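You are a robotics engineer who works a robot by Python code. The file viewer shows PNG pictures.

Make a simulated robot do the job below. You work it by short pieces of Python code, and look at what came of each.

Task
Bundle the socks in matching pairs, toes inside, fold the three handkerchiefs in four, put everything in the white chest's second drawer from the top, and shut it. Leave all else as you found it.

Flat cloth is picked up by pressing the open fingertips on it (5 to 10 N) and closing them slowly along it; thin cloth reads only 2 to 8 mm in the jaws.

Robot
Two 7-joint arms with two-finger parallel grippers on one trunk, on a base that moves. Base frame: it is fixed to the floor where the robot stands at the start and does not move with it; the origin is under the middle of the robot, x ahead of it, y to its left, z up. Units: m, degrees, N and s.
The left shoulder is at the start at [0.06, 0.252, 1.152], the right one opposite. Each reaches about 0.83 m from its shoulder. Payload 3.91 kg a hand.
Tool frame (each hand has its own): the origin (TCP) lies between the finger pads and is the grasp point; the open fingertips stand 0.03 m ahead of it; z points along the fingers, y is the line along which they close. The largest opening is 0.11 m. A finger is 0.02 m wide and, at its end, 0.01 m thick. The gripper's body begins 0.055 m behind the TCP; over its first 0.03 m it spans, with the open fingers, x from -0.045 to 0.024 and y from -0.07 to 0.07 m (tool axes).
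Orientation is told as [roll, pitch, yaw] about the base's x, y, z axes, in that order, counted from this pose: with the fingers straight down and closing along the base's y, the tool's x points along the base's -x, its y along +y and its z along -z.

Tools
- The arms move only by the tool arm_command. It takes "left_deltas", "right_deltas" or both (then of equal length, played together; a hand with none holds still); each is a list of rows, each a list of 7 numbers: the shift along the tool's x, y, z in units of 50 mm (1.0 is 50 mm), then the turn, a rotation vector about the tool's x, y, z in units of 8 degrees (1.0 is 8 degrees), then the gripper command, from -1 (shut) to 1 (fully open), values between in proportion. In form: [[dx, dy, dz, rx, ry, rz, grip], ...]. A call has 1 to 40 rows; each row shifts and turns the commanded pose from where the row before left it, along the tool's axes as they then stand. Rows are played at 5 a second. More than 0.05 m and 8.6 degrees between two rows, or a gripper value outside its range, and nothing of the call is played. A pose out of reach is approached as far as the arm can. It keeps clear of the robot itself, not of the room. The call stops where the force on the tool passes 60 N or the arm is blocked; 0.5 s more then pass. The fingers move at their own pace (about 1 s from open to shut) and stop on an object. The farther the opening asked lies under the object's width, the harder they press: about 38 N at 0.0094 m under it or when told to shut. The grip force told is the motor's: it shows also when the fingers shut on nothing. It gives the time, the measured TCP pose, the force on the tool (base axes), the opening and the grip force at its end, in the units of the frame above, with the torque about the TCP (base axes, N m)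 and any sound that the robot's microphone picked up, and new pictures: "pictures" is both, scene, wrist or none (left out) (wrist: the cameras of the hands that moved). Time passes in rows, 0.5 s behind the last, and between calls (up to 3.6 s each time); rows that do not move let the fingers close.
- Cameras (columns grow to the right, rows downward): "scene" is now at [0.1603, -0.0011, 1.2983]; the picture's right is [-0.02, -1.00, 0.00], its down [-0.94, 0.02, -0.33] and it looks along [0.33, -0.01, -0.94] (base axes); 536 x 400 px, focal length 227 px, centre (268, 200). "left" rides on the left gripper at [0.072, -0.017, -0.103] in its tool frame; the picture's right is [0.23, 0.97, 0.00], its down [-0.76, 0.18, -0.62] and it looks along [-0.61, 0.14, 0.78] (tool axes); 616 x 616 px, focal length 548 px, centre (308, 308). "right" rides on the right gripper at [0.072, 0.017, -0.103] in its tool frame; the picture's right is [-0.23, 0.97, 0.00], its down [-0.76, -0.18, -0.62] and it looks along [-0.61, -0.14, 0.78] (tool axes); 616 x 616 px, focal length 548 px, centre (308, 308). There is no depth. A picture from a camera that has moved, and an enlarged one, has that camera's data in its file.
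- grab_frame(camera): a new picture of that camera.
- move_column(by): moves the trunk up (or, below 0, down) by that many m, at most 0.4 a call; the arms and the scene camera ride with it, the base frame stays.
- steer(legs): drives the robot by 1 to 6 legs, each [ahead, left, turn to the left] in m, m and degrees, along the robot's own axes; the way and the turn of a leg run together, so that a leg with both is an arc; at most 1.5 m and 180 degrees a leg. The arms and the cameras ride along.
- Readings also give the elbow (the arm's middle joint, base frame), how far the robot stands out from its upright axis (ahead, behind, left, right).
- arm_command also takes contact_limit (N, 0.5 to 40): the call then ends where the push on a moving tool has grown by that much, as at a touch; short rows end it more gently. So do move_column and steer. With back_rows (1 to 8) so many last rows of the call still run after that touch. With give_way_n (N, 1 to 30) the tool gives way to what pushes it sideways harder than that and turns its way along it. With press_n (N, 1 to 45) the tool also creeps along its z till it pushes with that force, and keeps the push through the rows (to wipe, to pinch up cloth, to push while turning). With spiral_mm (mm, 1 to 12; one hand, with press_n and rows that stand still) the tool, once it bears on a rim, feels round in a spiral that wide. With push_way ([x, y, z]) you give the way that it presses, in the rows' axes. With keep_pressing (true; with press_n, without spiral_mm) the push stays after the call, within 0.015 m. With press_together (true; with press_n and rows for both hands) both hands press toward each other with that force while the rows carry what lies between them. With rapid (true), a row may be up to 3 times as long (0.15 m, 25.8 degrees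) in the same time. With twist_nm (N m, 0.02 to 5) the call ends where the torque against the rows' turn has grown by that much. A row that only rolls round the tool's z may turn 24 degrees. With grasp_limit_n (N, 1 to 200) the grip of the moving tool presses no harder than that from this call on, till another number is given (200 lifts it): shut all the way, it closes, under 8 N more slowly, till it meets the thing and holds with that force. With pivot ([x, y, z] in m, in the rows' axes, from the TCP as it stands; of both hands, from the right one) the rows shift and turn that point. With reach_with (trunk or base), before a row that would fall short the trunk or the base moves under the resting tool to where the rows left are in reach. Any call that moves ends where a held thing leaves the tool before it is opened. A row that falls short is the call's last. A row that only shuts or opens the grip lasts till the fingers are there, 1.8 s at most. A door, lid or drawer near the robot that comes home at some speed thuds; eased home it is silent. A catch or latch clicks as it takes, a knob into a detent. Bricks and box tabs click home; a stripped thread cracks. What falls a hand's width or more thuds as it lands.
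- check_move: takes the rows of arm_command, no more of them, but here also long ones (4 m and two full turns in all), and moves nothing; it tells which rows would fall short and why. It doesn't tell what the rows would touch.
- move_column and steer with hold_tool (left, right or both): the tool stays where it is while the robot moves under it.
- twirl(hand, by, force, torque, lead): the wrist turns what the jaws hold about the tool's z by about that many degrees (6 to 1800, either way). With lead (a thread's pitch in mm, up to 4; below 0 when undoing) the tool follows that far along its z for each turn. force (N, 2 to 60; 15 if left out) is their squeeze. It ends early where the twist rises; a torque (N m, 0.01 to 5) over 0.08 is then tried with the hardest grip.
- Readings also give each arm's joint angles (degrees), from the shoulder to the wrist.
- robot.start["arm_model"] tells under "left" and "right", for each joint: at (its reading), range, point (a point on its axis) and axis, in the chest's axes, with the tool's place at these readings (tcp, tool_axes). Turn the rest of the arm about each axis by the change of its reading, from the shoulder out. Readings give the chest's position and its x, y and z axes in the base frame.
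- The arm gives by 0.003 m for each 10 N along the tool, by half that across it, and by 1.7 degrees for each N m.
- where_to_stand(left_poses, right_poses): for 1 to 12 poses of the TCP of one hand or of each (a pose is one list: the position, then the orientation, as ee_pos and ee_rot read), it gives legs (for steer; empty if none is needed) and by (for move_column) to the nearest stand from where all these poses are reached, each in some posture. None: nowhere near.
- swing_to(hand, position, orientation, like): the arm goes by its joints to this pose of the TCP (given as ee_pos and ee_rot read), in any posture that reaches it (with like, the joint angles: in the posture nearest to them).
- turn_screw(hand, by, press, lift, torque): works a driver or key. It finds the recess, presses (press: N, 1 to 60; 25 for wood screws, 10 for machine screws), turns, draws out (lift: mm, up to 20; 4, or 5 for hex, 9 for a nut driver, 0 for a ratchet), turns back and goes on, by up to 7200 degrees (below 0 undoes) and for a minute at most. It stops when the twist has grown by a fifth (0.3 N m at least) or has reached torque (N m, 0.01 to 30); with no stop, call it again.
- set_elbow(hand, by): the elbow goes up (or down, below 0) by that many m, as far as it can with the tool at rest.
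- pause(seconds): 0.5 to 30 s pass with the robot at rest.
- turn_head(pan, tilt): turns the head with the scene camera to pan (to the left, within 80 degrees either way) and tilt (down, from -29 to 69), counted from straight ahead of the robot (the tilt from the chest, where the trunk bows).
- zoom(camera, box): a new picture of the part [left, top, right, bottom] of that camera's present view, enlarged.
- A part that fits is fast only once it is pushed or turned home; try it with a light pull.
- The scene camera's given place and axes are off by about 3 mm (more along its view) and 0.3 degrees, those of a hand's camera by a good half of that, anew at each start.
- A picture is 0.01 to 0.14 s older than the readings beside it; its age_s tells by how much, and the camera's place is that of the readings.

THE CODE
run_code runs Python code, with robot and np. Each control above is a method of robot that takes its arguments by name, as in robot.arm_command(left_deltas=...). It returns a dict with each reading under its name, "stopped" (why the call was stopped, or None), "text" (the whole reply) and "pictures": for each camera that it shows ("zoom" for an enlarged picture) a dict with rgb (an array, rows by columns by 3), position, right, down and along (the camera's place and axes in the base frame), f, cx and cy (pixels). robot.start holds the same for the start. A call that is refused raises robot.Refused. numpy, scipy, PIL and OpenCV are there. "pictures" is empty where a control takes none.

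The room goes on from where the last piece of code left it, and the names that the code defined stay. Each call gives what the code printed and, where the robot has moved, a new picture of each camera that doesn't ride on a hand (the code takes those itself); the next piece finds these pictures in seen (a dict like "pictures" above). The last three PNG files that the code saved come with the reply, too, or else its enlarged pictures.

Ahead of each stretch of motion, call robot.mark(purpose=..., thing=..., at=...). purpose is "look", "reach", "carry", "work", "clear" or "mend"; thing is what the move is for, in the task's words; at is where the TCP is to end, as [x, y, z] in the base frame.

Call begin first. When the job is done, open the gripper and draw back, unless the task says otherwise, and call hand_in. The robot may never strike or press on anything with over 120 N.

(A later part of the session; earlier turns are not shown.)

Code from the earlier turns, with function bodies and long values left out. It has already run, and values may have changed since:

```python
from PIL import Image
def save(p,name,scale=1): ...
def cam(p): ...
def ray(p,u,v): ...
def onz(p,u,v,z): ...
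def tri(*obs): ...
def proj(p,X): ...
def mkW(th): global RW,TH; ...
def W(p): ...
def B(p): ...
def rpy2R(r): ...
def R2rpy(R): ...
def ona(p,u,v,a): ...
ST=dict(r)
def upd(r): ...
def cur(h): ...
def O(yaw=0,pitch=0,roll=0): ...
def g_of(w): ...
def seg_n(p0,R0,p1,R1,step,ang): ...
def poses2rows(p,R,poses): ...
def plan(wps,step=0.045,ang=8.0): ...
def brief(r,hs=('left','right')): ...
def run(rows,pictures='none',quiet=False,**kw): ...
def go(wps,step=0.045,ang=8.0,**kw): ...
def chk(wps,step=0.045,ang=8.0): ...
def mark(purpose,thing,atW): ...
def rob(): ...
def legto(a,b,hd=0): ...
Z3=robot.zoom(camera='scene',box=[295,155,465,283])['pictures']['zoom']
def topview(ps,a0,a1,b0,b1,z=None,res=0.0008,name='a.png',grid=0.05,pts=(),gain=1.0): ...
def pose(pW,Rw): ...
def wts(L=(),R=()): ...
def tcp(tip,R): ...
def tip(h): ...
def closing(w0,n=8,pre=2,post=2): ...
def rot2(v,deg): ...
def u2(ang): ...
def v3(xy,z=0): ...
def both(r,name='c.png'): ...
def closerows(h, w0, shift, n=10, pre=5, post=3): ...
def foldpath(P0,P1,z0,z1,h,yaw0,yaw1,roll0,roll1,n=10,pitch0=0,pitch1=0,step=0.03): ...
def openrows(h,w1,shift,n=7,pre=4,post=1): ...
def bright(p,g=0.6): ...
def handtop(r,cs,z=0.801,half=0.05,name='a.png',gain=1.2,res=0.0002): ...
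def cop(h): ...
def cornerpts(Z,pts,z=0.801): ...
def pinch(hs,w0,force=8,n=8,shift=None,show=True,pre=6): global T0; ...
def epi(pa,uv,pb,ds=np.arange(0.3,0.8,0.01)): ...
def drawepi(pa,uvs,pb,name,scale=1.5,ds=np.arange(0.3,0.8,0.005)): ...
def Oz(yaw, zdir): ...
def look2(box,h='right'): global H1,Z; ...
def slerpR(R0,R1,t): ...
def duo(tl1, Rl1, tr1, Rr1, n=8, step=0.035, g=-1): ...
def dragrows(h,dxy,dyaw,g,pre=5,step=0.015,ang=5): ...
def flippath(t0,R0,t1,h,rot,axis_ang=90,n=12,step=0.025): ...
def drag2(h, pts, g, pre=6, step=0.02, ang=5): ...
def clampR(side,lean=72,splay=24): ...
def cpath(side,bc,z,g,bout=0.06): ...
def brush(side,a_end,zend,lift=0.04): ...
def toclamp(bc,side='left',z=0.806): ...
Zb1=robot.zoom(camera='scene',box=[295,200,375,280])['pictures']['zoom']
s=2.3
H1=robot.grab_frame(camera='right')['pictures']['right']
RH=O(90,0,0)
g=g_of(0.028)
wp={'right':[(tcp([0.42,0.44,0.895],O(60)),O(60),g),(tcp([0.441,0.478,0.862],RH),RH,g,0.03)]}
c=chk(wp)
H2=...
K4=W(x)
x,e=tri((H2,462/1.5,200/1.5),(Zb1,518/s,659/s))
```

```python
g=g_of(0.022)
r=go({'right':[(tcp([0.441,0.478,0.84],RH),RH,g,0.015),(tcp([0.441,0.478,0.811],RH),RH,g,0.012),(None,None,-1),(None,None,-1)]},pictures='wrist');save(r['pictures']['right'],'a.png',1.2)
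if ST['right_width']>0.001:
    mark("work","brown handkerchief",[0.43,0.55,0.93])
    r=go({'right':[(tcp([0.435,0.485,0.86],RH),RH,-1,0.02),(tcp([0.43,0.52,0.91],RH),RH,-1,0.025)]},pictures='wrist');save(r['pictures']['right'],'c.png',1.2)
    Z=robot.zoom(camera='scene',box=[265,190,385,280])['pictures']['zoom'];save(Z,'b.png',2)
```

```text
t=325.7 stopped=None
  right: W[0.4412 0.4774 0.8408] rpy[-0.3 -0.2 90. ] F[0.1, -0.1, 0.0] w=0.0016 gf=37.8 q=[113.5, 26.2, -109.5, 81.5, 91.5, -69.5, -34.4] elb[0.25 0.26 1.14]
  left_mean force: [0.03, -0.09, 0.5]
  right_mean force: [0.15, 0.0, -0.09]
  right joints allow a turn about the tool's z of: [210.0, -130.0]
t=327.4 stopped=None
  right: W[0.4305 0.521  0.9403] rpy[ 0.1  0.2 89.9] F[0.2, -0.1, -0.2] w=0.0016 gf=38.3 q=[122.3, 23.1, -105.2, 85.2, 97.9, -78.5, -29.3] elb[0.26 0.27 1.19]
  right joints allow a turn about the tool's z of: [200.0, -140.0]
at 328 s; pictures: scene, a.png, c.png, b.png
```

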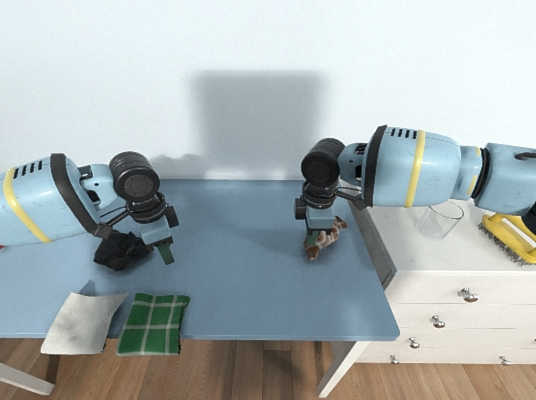

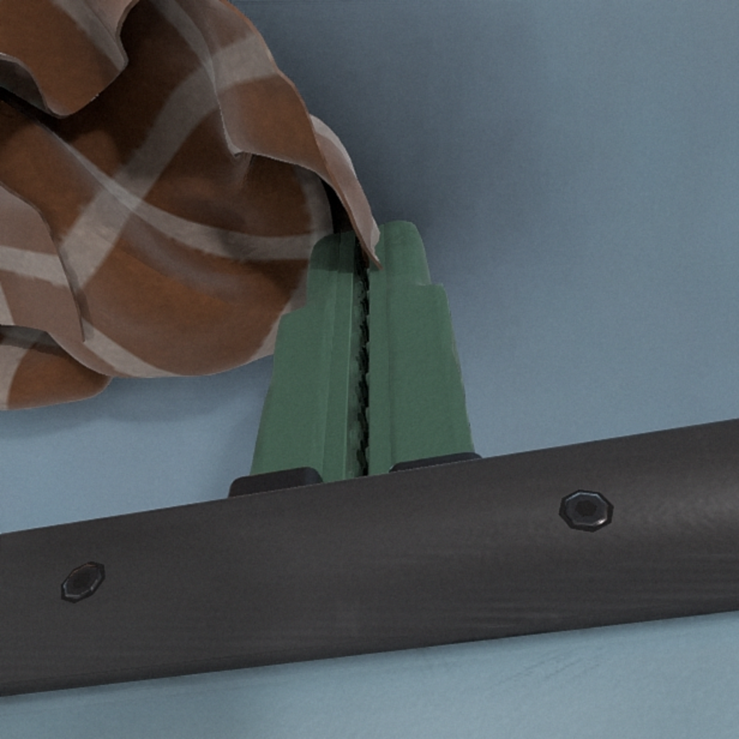

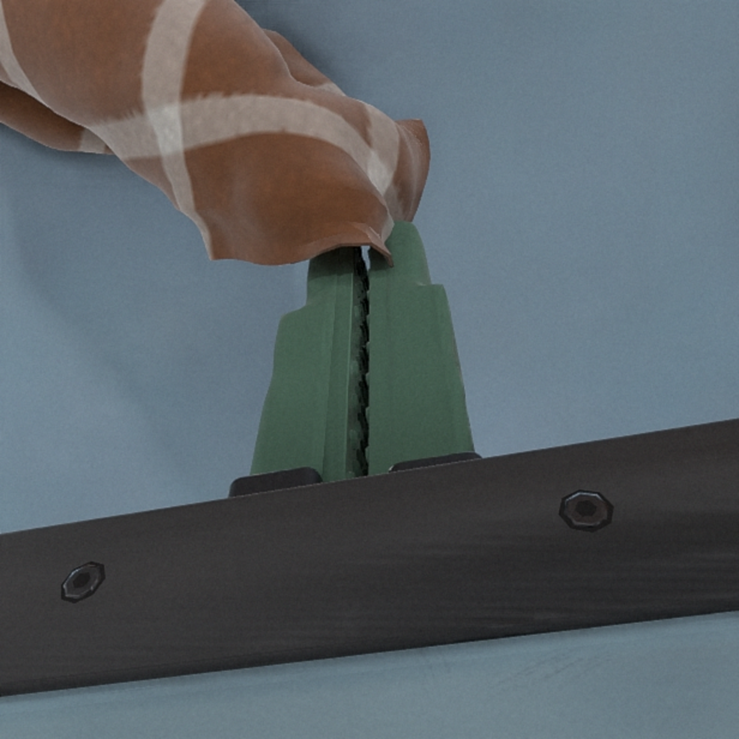

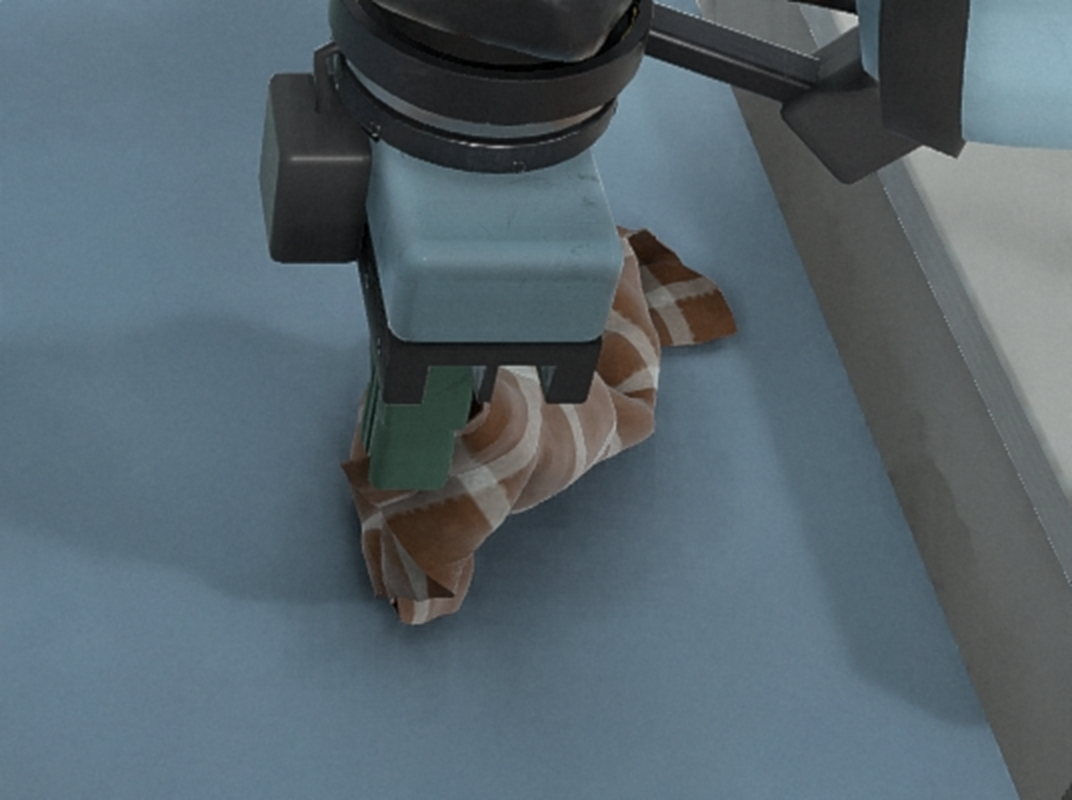

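```python
RH=O(90,-32,0)
wp={'right':[(tcp([0.43,0.56,1.03],O(90,-15)),O(90,-15),-1,0.03),(tcp([0.43,0.61,1.16],RH),RH,-1,0.03)]}
c=chk(wp)
if 'every row' in c['text']:
    mark("work","brown handkerchief",[0.43,0.594,1.185])
    r=go(wp,pictures='wrist');both(r)
    Z=robot.zoom(camera='scene',box=[160,110,390,282])['pictures']['zoom'];save(Z,'b.png',2)
```

```text
every row is in reach
t=330.0 stopped=None
  right: W[0.4296 0.5924 1.1851] rpy[  0.  -32.3  89.9] F[0.7, 0.4, -1.0] w=0.0016 gf=38.3 q=[132.3, 24.5, -83.1, 77.3, 120.4, -79.8, -33.1] elb[0.24 0.27 1.25]
  right joints allow a turn about the tool's z of: [230.0, -140.0]
at 332 s; pictures: scene, c.png, b.png
```

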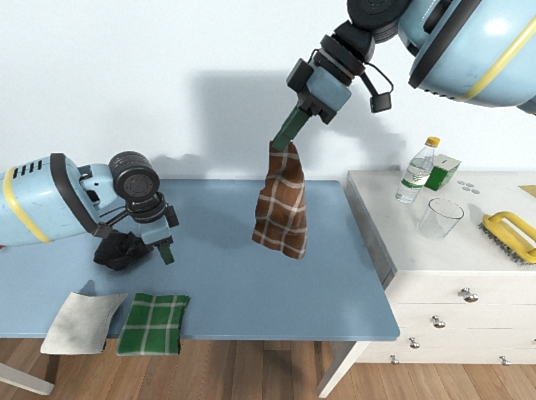

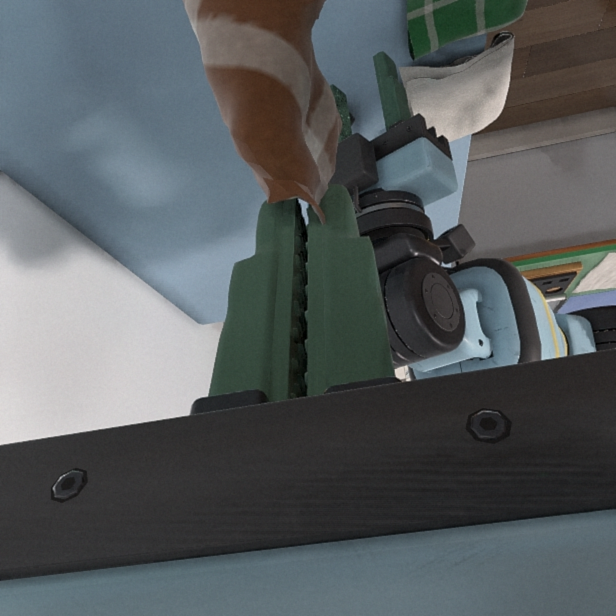

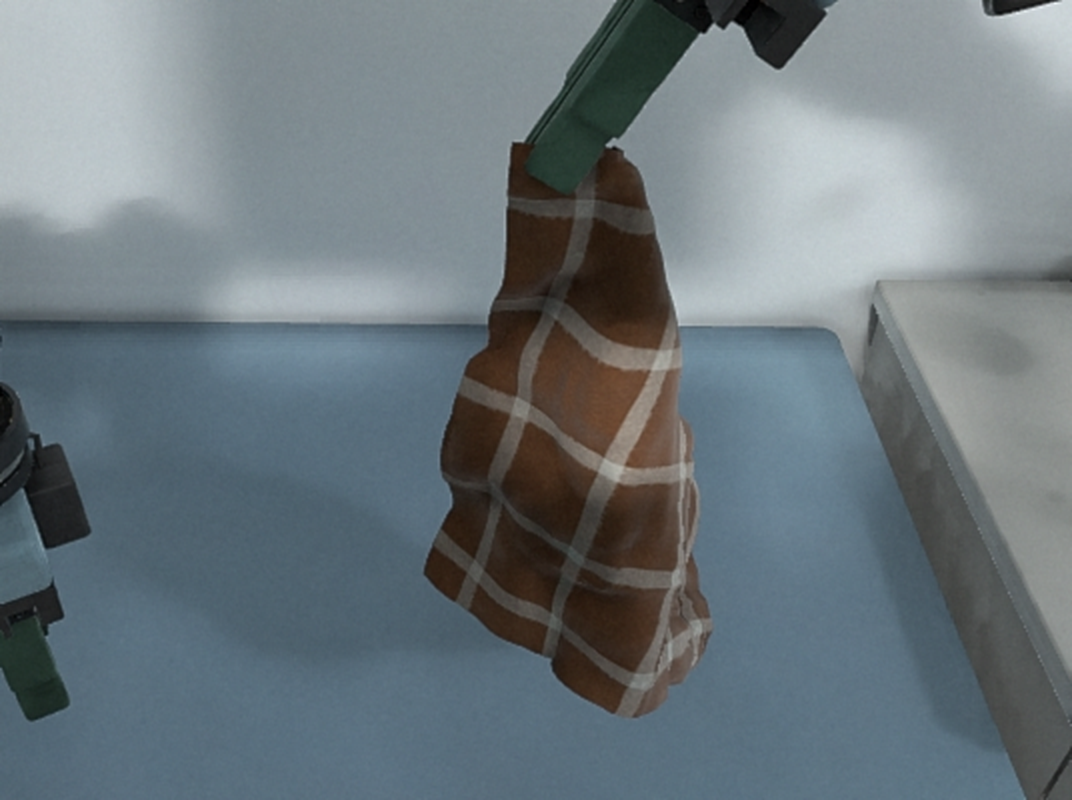

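```python
o,d=ray(Z,212,286);o=W(o);d=W(d)
for s_ in np.arange(0.45,0.62,0.03): print(o+d*s_,np.linalg.norm(o+d*s_-tip('right')))
RL=O(-90,-85,0);g=g_of(0.05)
wp={'left':[(tcp([0.41,0.80,0.94],O(-85,-45)),O(-85,-45),g),(tcp([0.42,0.74,0.95],RL),RL,g)]}
c=chk(wp)
if 'every row' in c['text']:
    mark("reach","brown handkerchief",[0.42,0.68,0.95])
    r=go(wp)
    look2([215,190,335,280],'left')
```

```text
[0.3698 0.6632 1.0045] 0.1751774889365877
[0.3897 0.6655 0.9821] 0.19078118060723662
[0.4095 0.6678 0.9598] 0.20954179802047573
[0.4294 0.6701 0.9375] 0.23069042321131714
[0.4493 0.6725 0.9151] 0.25363039566498996
[0.4692 0.6748 0.8928] 0.2779184841800599
every row is in reach
t=337.0 stopped=None
  left: W[0.4209 0.7702 0.9542] rpy[ -0.2 -85.1 -89.9] F[0.1, 0.5, 0.7] w=0.049 gf=0.0 q=[71.3, 42.2, -52.5, 82.1, 143.2, -61.1, -87.3] elb[0.14 1.09 0.99]
  left joints allow a turn about the tool's z of: [100.0, -270.0]
at 337 s; pictures: scene, b.png, a.png
```

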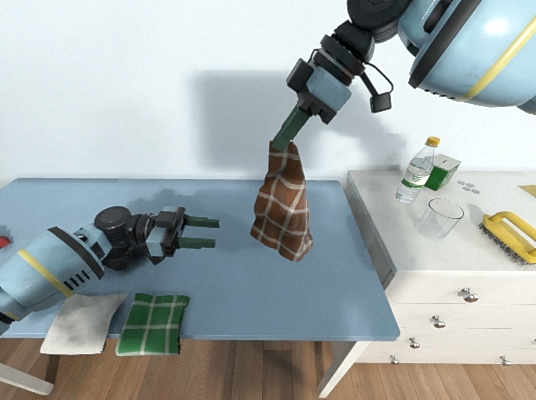

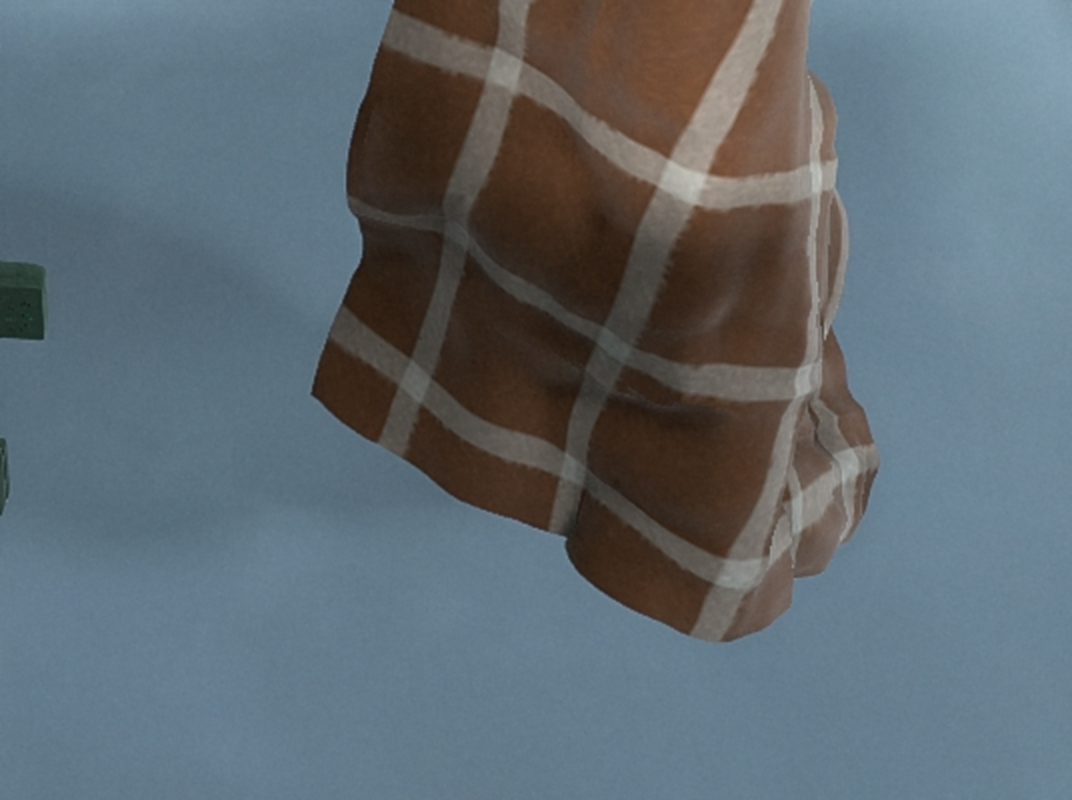

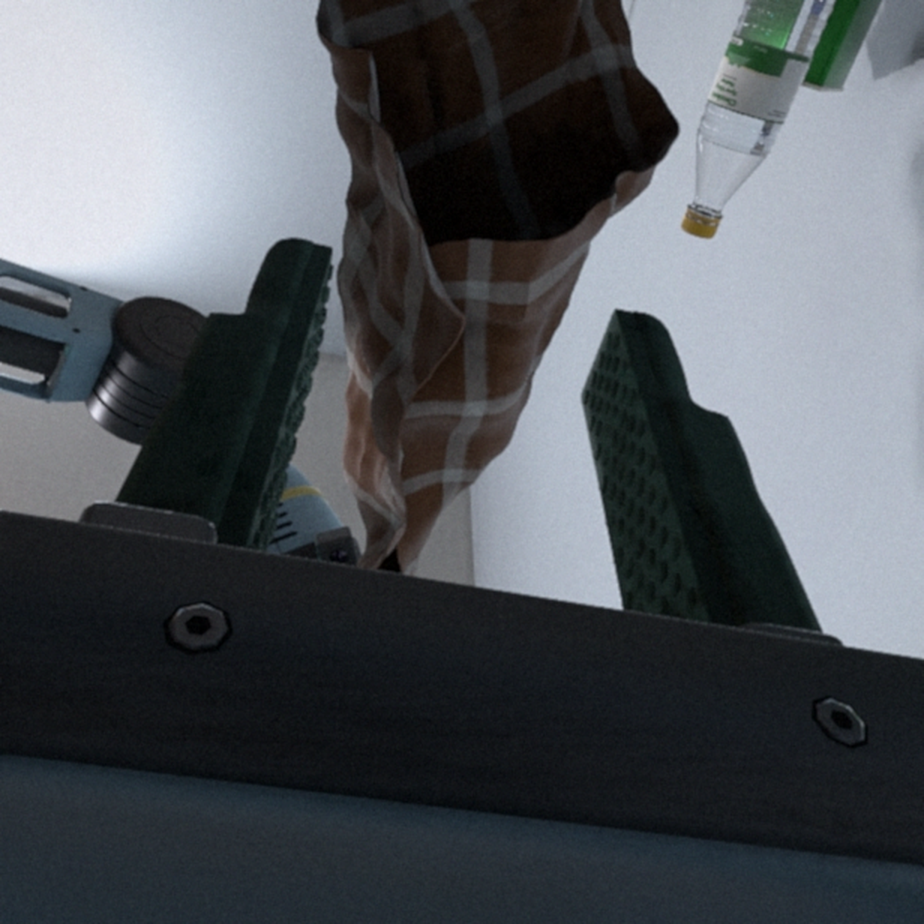

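```python
x,e=tri((Z,156,196.5),(H1,466/1.5,321/1.5));Bc=W(x);print(Bc,e,np.linalg.norm(Bc-tip('right')))
drawepi(Z,[(156,196.5),(196,224),(168,161),(281,267)],H1,'a.png')
```

```text
[0.4186 0.6755 0.9655] [0.0143, 0.0143] 0.20633525115562204
at 337 s; pictures: a.png
```

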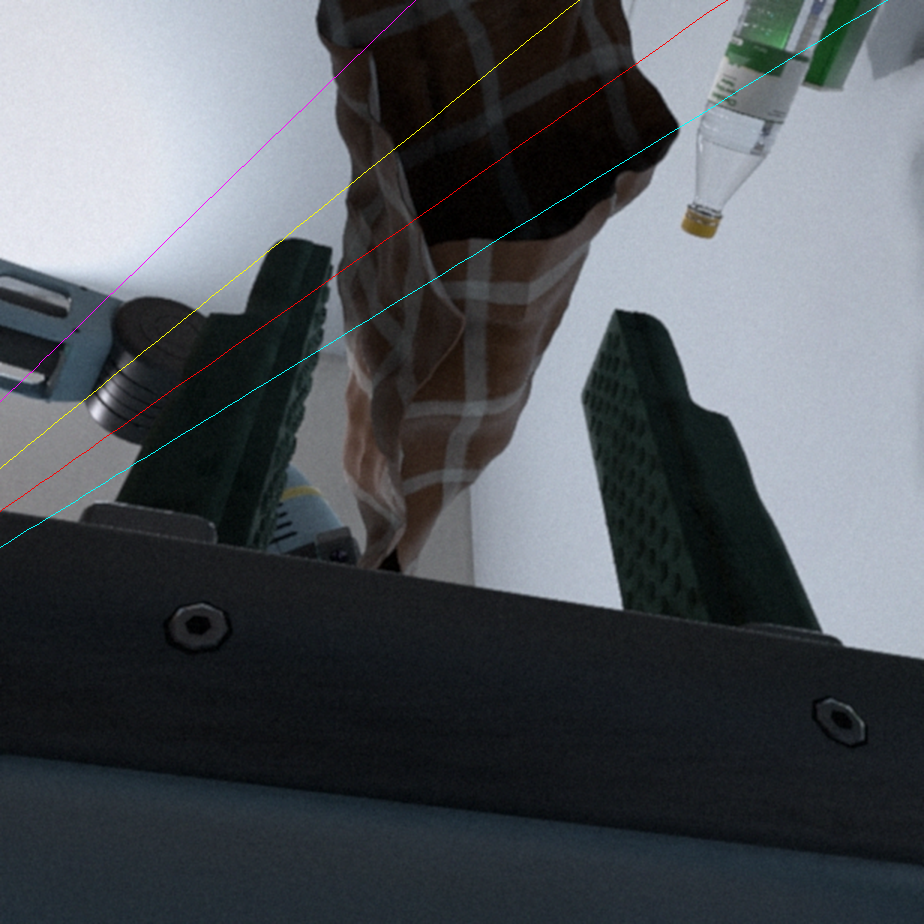

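```python
ZH1=robot.zoom(camera='left',box=[170,20,490,340])['pictures']['zoom']
ZH1b=dict(ZH1);ZH1b['rgb']=bright(ZH1,0.5)
drawepi(Z,[(156,196.5),(196,224),(168,161),(281,267),(176,103)],ZH1b,'a.png',scale=1.5)
print(ZH1['rgb'].shape)
```

```text
(616, 616, 3)
at 337 s; pictures: a.png
```

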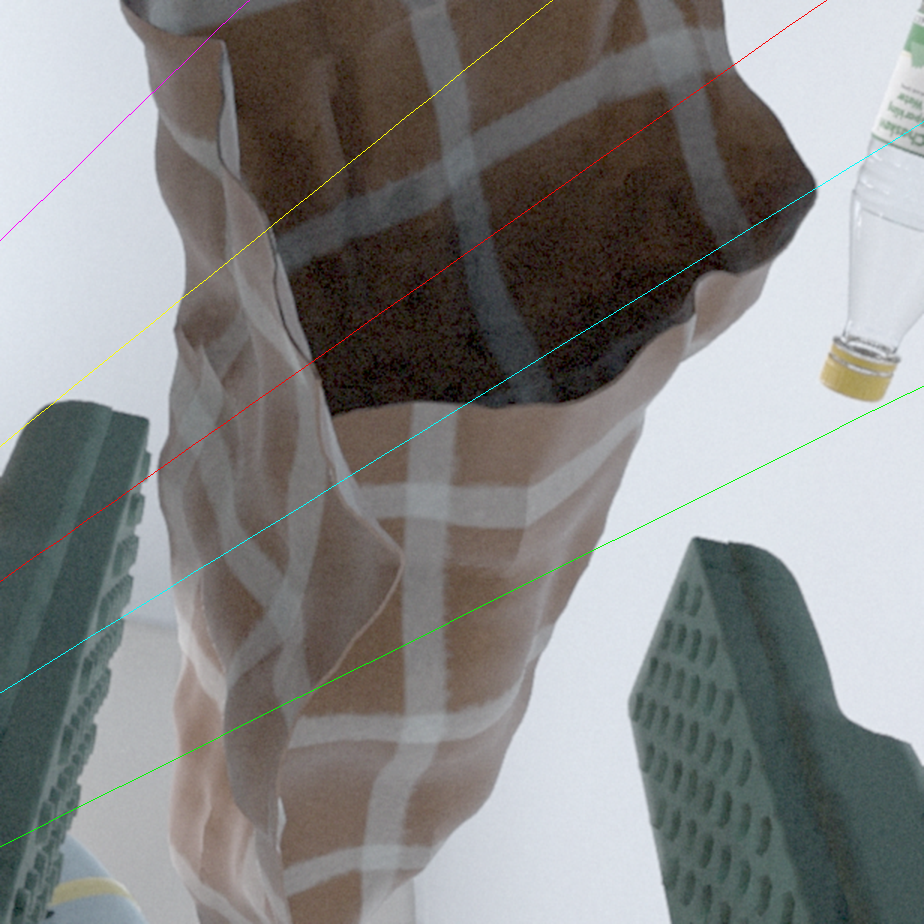

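```python
x,e=tri((Z,156,196.5),(ZH1,312/1.5,362/1.5));Bc=W(x);print(Bc,e,np.linalg.norm(Bc-tip('right')))
x,e=tri((Z,196,224),(ZH1,268/1.5,228/1.5));B1=W(x);print(B1,e,np.linalg.norm(B1-Bc))
x,e=tri((Z,168,161),(ZH1,345/1.5,480/1.5));B2=W(x);print(B2,e,np.linalg.norm(B2-Bc))
e1=(B1-Bc)/np.linalg.norm(B1-Bc);e2=(B2-Bc)/np.linalg.norm(B2-Bc);print(e1,e2,e1@e2,np.cross(e1,e2))
```

```text
[0.4109 0.6707 0.9541] [0.0, 0.0] 0.2162635071496371
[0.402  0.6505 0.9434] [0.0001, 0.0001] 0.024504248541714527
[0.419  0.6643 0.9714] [0.0, 0.0] 0.020192383866004054
[-0.3612 -0.8244 -0.4357] [ 0.4002 -0.3141  0.8609] -0.2607870728025795 [-0.8466  0.1366  0.4434]
at 337 s; pictures: none, as the robot has not moved
```

```python
RL=O(-105,-72,0);tg=Bc+0.027*e1+0.014*e2;g=g_of(0.042)
wp={'left':[(tcp(tg-0.05*RL[:,2],RL),RL,g,0.025),(tcp(tg,RL),RL,g,0.02)]}
c=chk(wp)
if 'every row' in c['text']:
    r=go(wp,pictures='wrist',quiet=True);Image.fromarray(bright(r['pictures']['left'])).save('c.png')
    r=go({'left':[(None,None,-1),(None,None,-1)]})
    look2([215,190,335,280],'left')
```

```text
every row is in reach
t=340.3 stopped=None
  left: W[0.4137 0.6709 0.9634] rpy[   0.3  -71.8 -105.1] F[0.0, 0.2, 0.6] w=0.0016 gf=38.2 q=[85.0, 29.7, -63.1, 77.1, 130.8, -67.5, -77.7] elb[0.21 1.02 1.02]
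  left_mean force: [0.04, 0.27, 0.64]
  right_mean force: [-0.02, -0.36, -0.08]
  left joints allow a turn about the tool's z of: [100.0, -260.0]
at 341 s; pictures: scene, c.png, b.png, a.png
```

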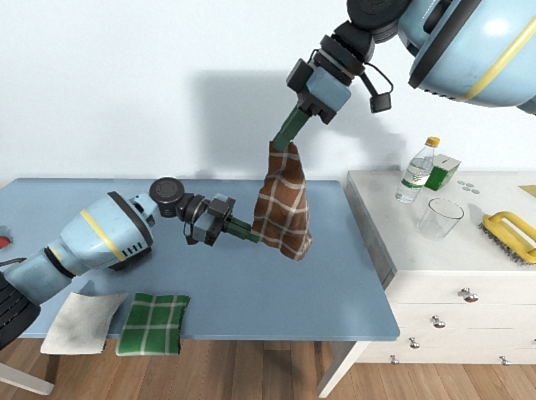

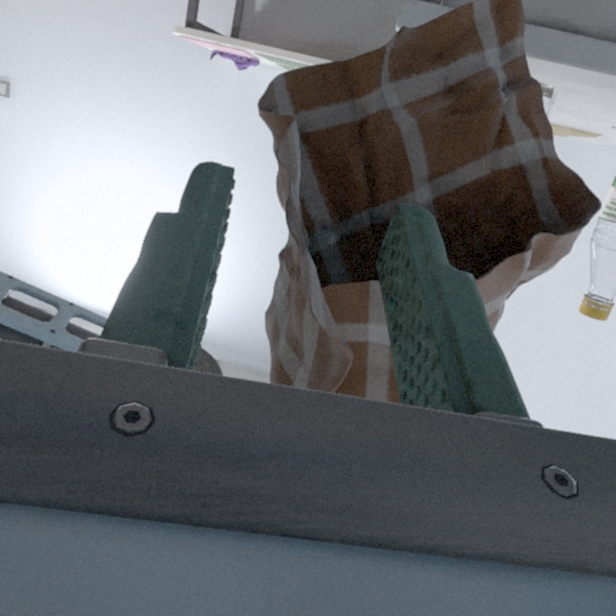

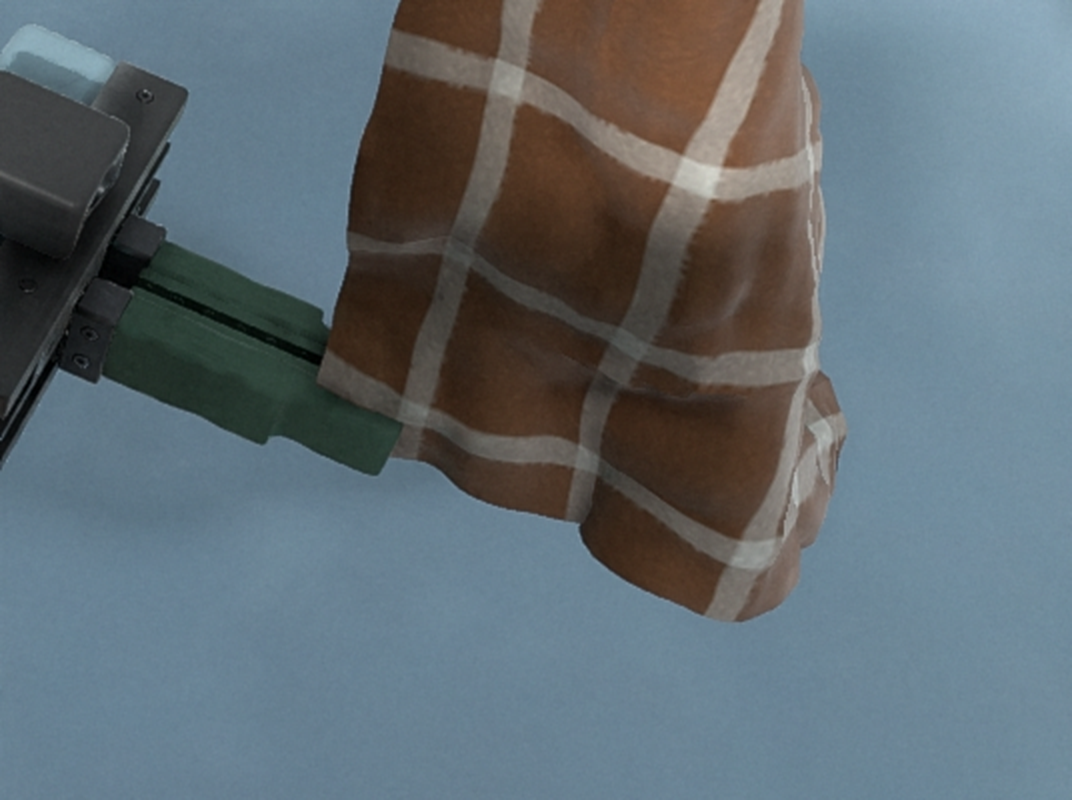

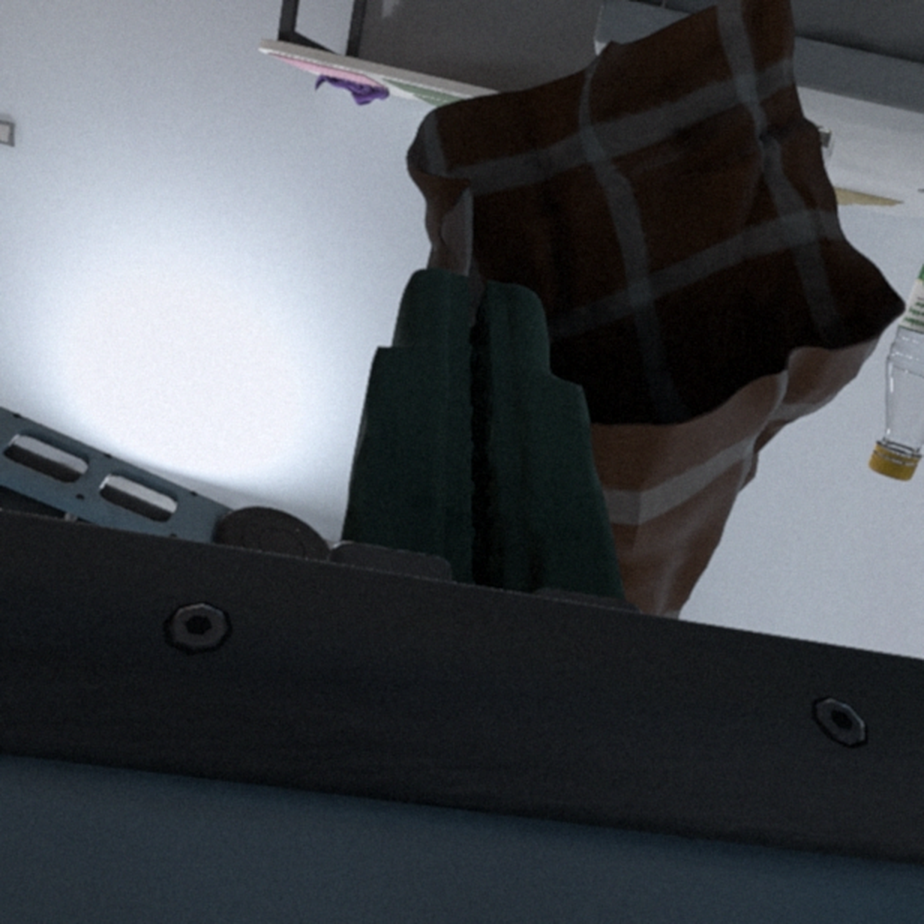

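```python
print(np.linalg.norm(tip('left')-tip('right')))
wp=duo([0.44,0.738,1.06],O(-90,-12,5),[0.44,0.522,1.06],O(90,-58,-5),n=8)
c=chk(wp)
if 'every row' in c['text']:
    mark("work","brown handkerchief",[0.44,0.745,1.09])
    r=go(wp,pictures='wrist');both(r)
    Z=robot.zoom(camera='scene',box=[170,140,390,305])['pictures']['zoom'];save(Z,'b.png',2)
```

```text
0.2103486742720122
every row is in reach
t=343.5 stopped=None
  left: W[0.4374 0.7446 1.0898] rpy[  5.  -12.1 -89.9] F[0.8, -2.2, 0.0] w=0.0016 gf=37.7 q=[125.6, 30.2, -84.5, 87.1, 100.7, -88.2, -31.3] elb[0.24 1.02 1.21]
  right: W[0.4373 0.4979 1.0754] rpy[ -5.1 -58.   90.3] F[-0.7, 2.4, 0.0] w=0.0016 gf=37.8 q=[107.0, 48.4, -74.5, 93.5, 126.2, -56.5, -52.9] elb[0.18 0.15 1.13]
  left joints allow a turn about the tool's z of: [140.0, -230.0]
  right joints allow a turn about the tool's z of: [250.0, -120.0]
at 345 s; pictures: scene, c.png, b.png
```

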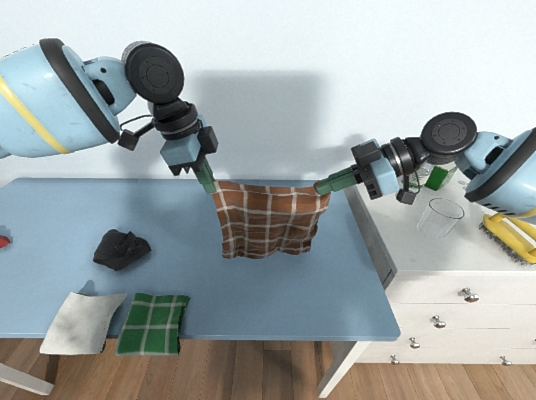

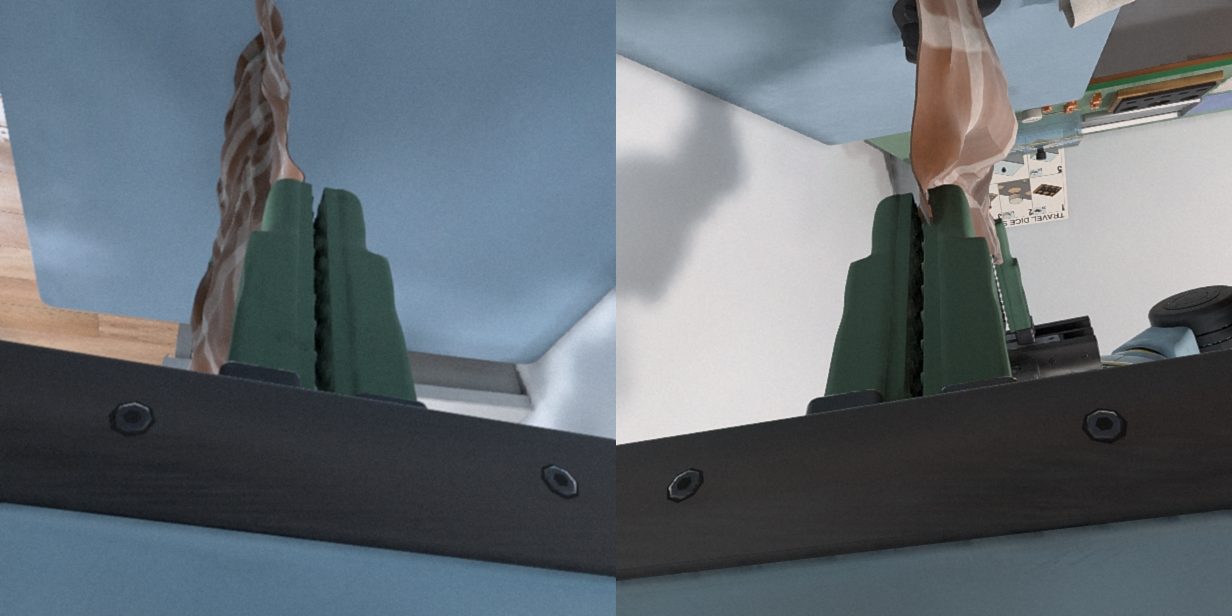

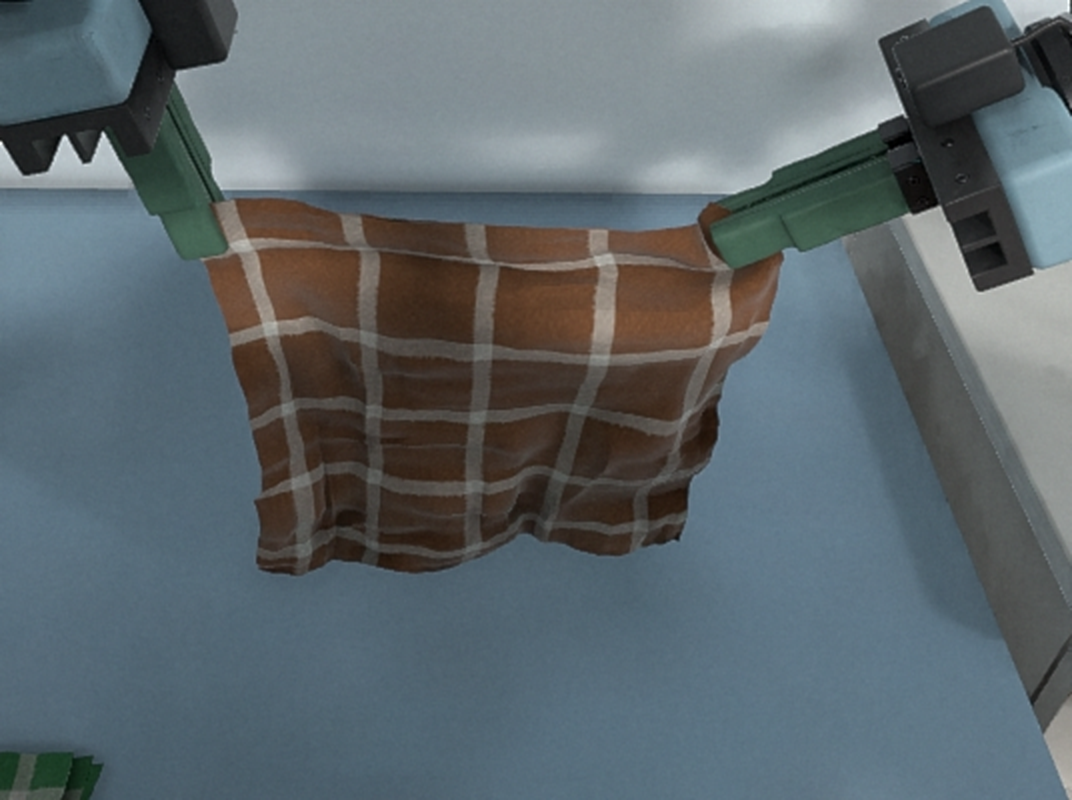

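```python
bl,br=0.758,0.546
path=[(0.51,1.06,0,-50),(0.545,1.04,5,-44),(0.50,1.0,15,-40),(0.42,0.94,22,-38),(0.34,0.885,27,-36),(0.275,0.85,28,-34)]
wp={'left':[(tcp([a,bl,z],O(-90,-10,ro)),O(-90,-10,ro),-1,0.025) for a,z,ro,pi in path],'right':[(tcp([a,br,z+0.003],O(90,pi,-ro)),O(90,pi,-ro),-1,0.025) for a,z,ro,pi in path]}
c=chk(wp)
if 'every row' in c['text']:
    mark("work","brown handkerchief",[0.26,0.763,0.876])
    r=go(wp,pictures='wrist');both(r)
    Z=robot.zoom(camera='scene',box=[160,205,370,362])['pictures']['zoom'];save(Z,'b.png',2)
    topview([Z],0.23,0.58,0.48,0.84,name='a.png',res=0.0005,z=0.802,grid=0.02,gain=1.2)
```

```text
every row is in reach
t=349.9 stopped=None
  left: W[0.2607 0.7629 0.8749] rpy[ 28.  -10.3 -90.5] F[1.0, -2.4, 0.5] w=0.0016 gf=37.7 q=[102.7, 45.5, -104.5, 140.6, 36.5, -77.7, 15.0] elb[0.18 1.1  1.09]
  right: W[0.2611 0.5305 0.8754] rpy[-28.  -34.   89.8] F[-0.7, 3.1, 0.2] w=0.0016 gf=38.3 q=[94.3, 51.8, -101.3, 139.9, 24.2, -55.4, 24.2] elb[0.15 0.13 1.07]
  left joints allow a turn about the tool's z of: [220.0, -240.0]
  right joints allow a turn about the tool's z of: [230.0, -240.0]
at 350 s; pictures: scene, c.png, b.png, a.png
```

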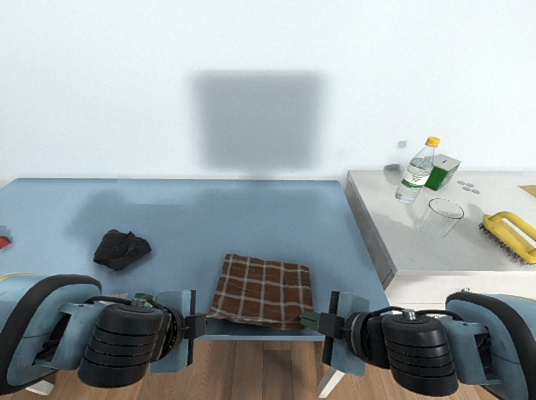

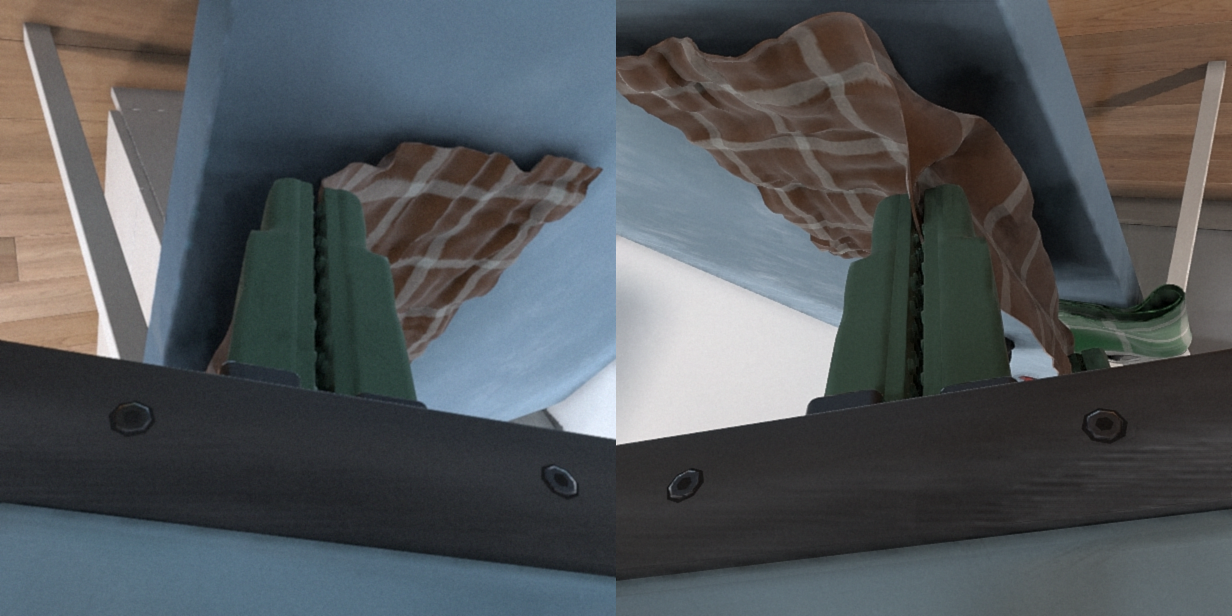

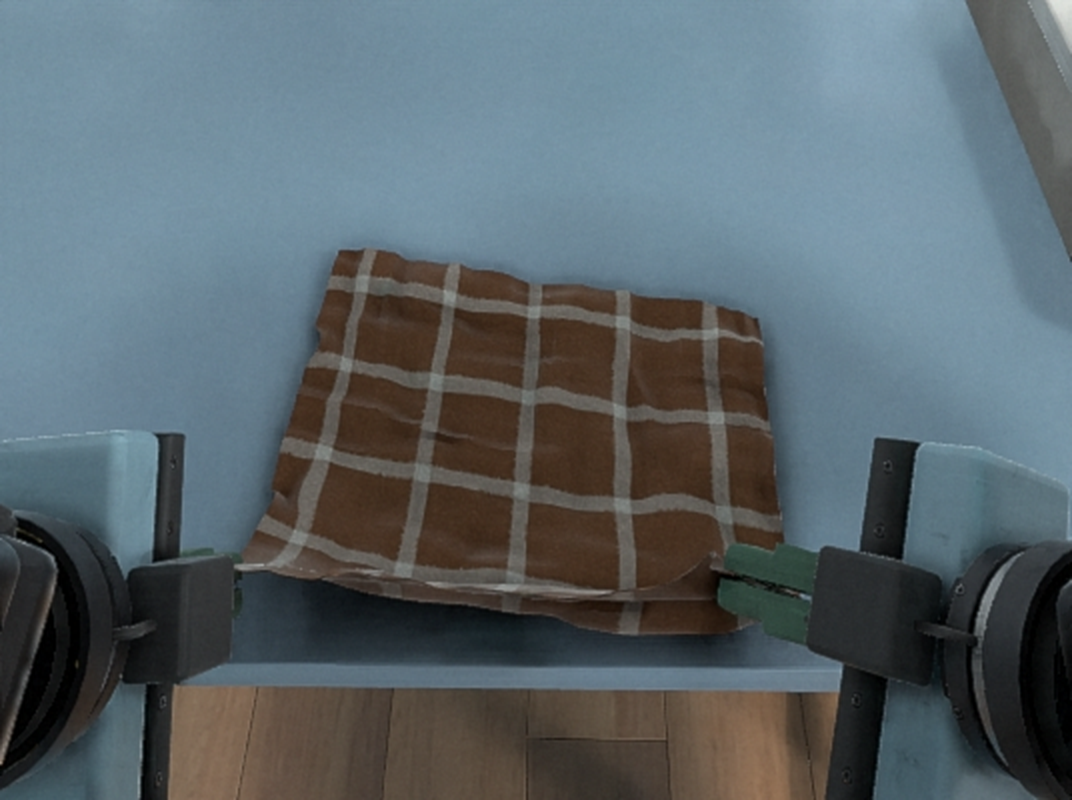

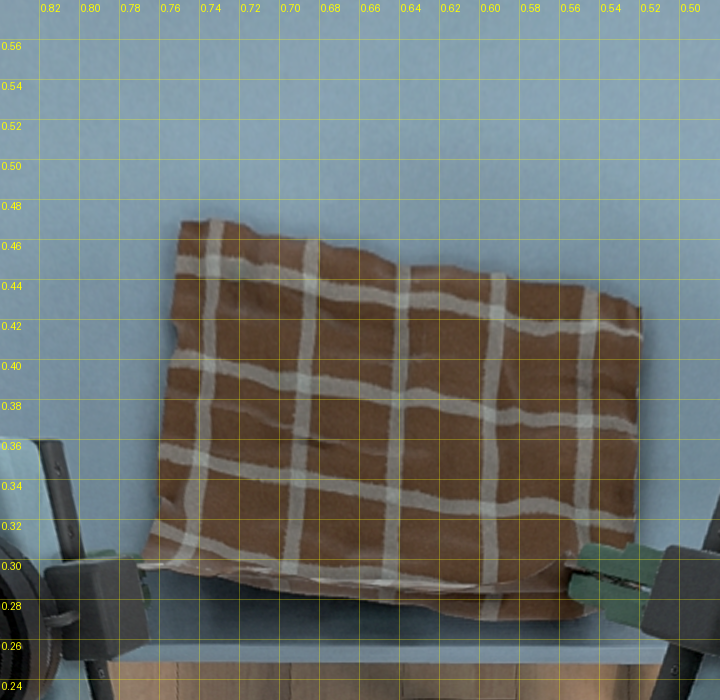

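```python
Lp=[(0.295,0.872),(0.325,0.885),(0.36,0.885),(0.395,0.87),(0.422,0.846),(0.439,0.820)]
Rp=[(0.285,0.878),(0.308,0.892),(0.34,0.892),(0.372,0.875),(0.397,0.848),(0.412,0.819)]
ros=[22,13,3,-7,-15,-22]
wp={'left':[],'right':[]}
for i in range(6):
    t=(i+1)/6;Rl=O(-90-8*t,-10,ros[i]);Rr=O(90-8*t,-34,-ros[i])
    wp['left'].append((tcp([Lp[i][0],0.758-0.020*t,Lp[i][1]],Rl),Rl,-1,0.02));wp['right'].append((tcp([Rp[i][0],0.548-0.014*t,Rp[i][1]],Rr),Rr,-1,0.02))
c=chk(wp)
if 'every row' in c['text']:
    mark("work","brown handkerchief",[0.45,0.742,0.847])
    r=go(wp,pictures='wrist');both(r)
    Z=robot.zoom(camera='scene',box=[180,215,350,342])['pictures']['zoom'];save(Z,'b.png',2)
```

```text
every row is in reach
t=353.4 stopped=None
  left: W[0.451  0.7424 0.8474] rpy[-22.2  -9.7 -97.6] F[0.1, -0.3, 0.5] w=0.0016 gf=38.7 q=[104.0, 10.4, -94.8, 45.2, 105.3, -93.4, -65.6] elb[0.26 0.91 1.09]
  right: W[0.4213 0.5174 0.8419] rpy[ 21.8 -33.8  82. ] F[-0.1, 0.2, -0.1] w=0.0016 gf=37.5 q=[100.4, 29.4, -94.9, 68.5, 123.7, -69.5, -61.1] elb[0.24 0.24 1.08]
  left joints allow a turn about the tool's z of: [100.0, -240.0]
  right joints allow a turn about the tool's z of: [250.0, -110.0]
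at 354 s; pictures: scene, c.png, b.png
```

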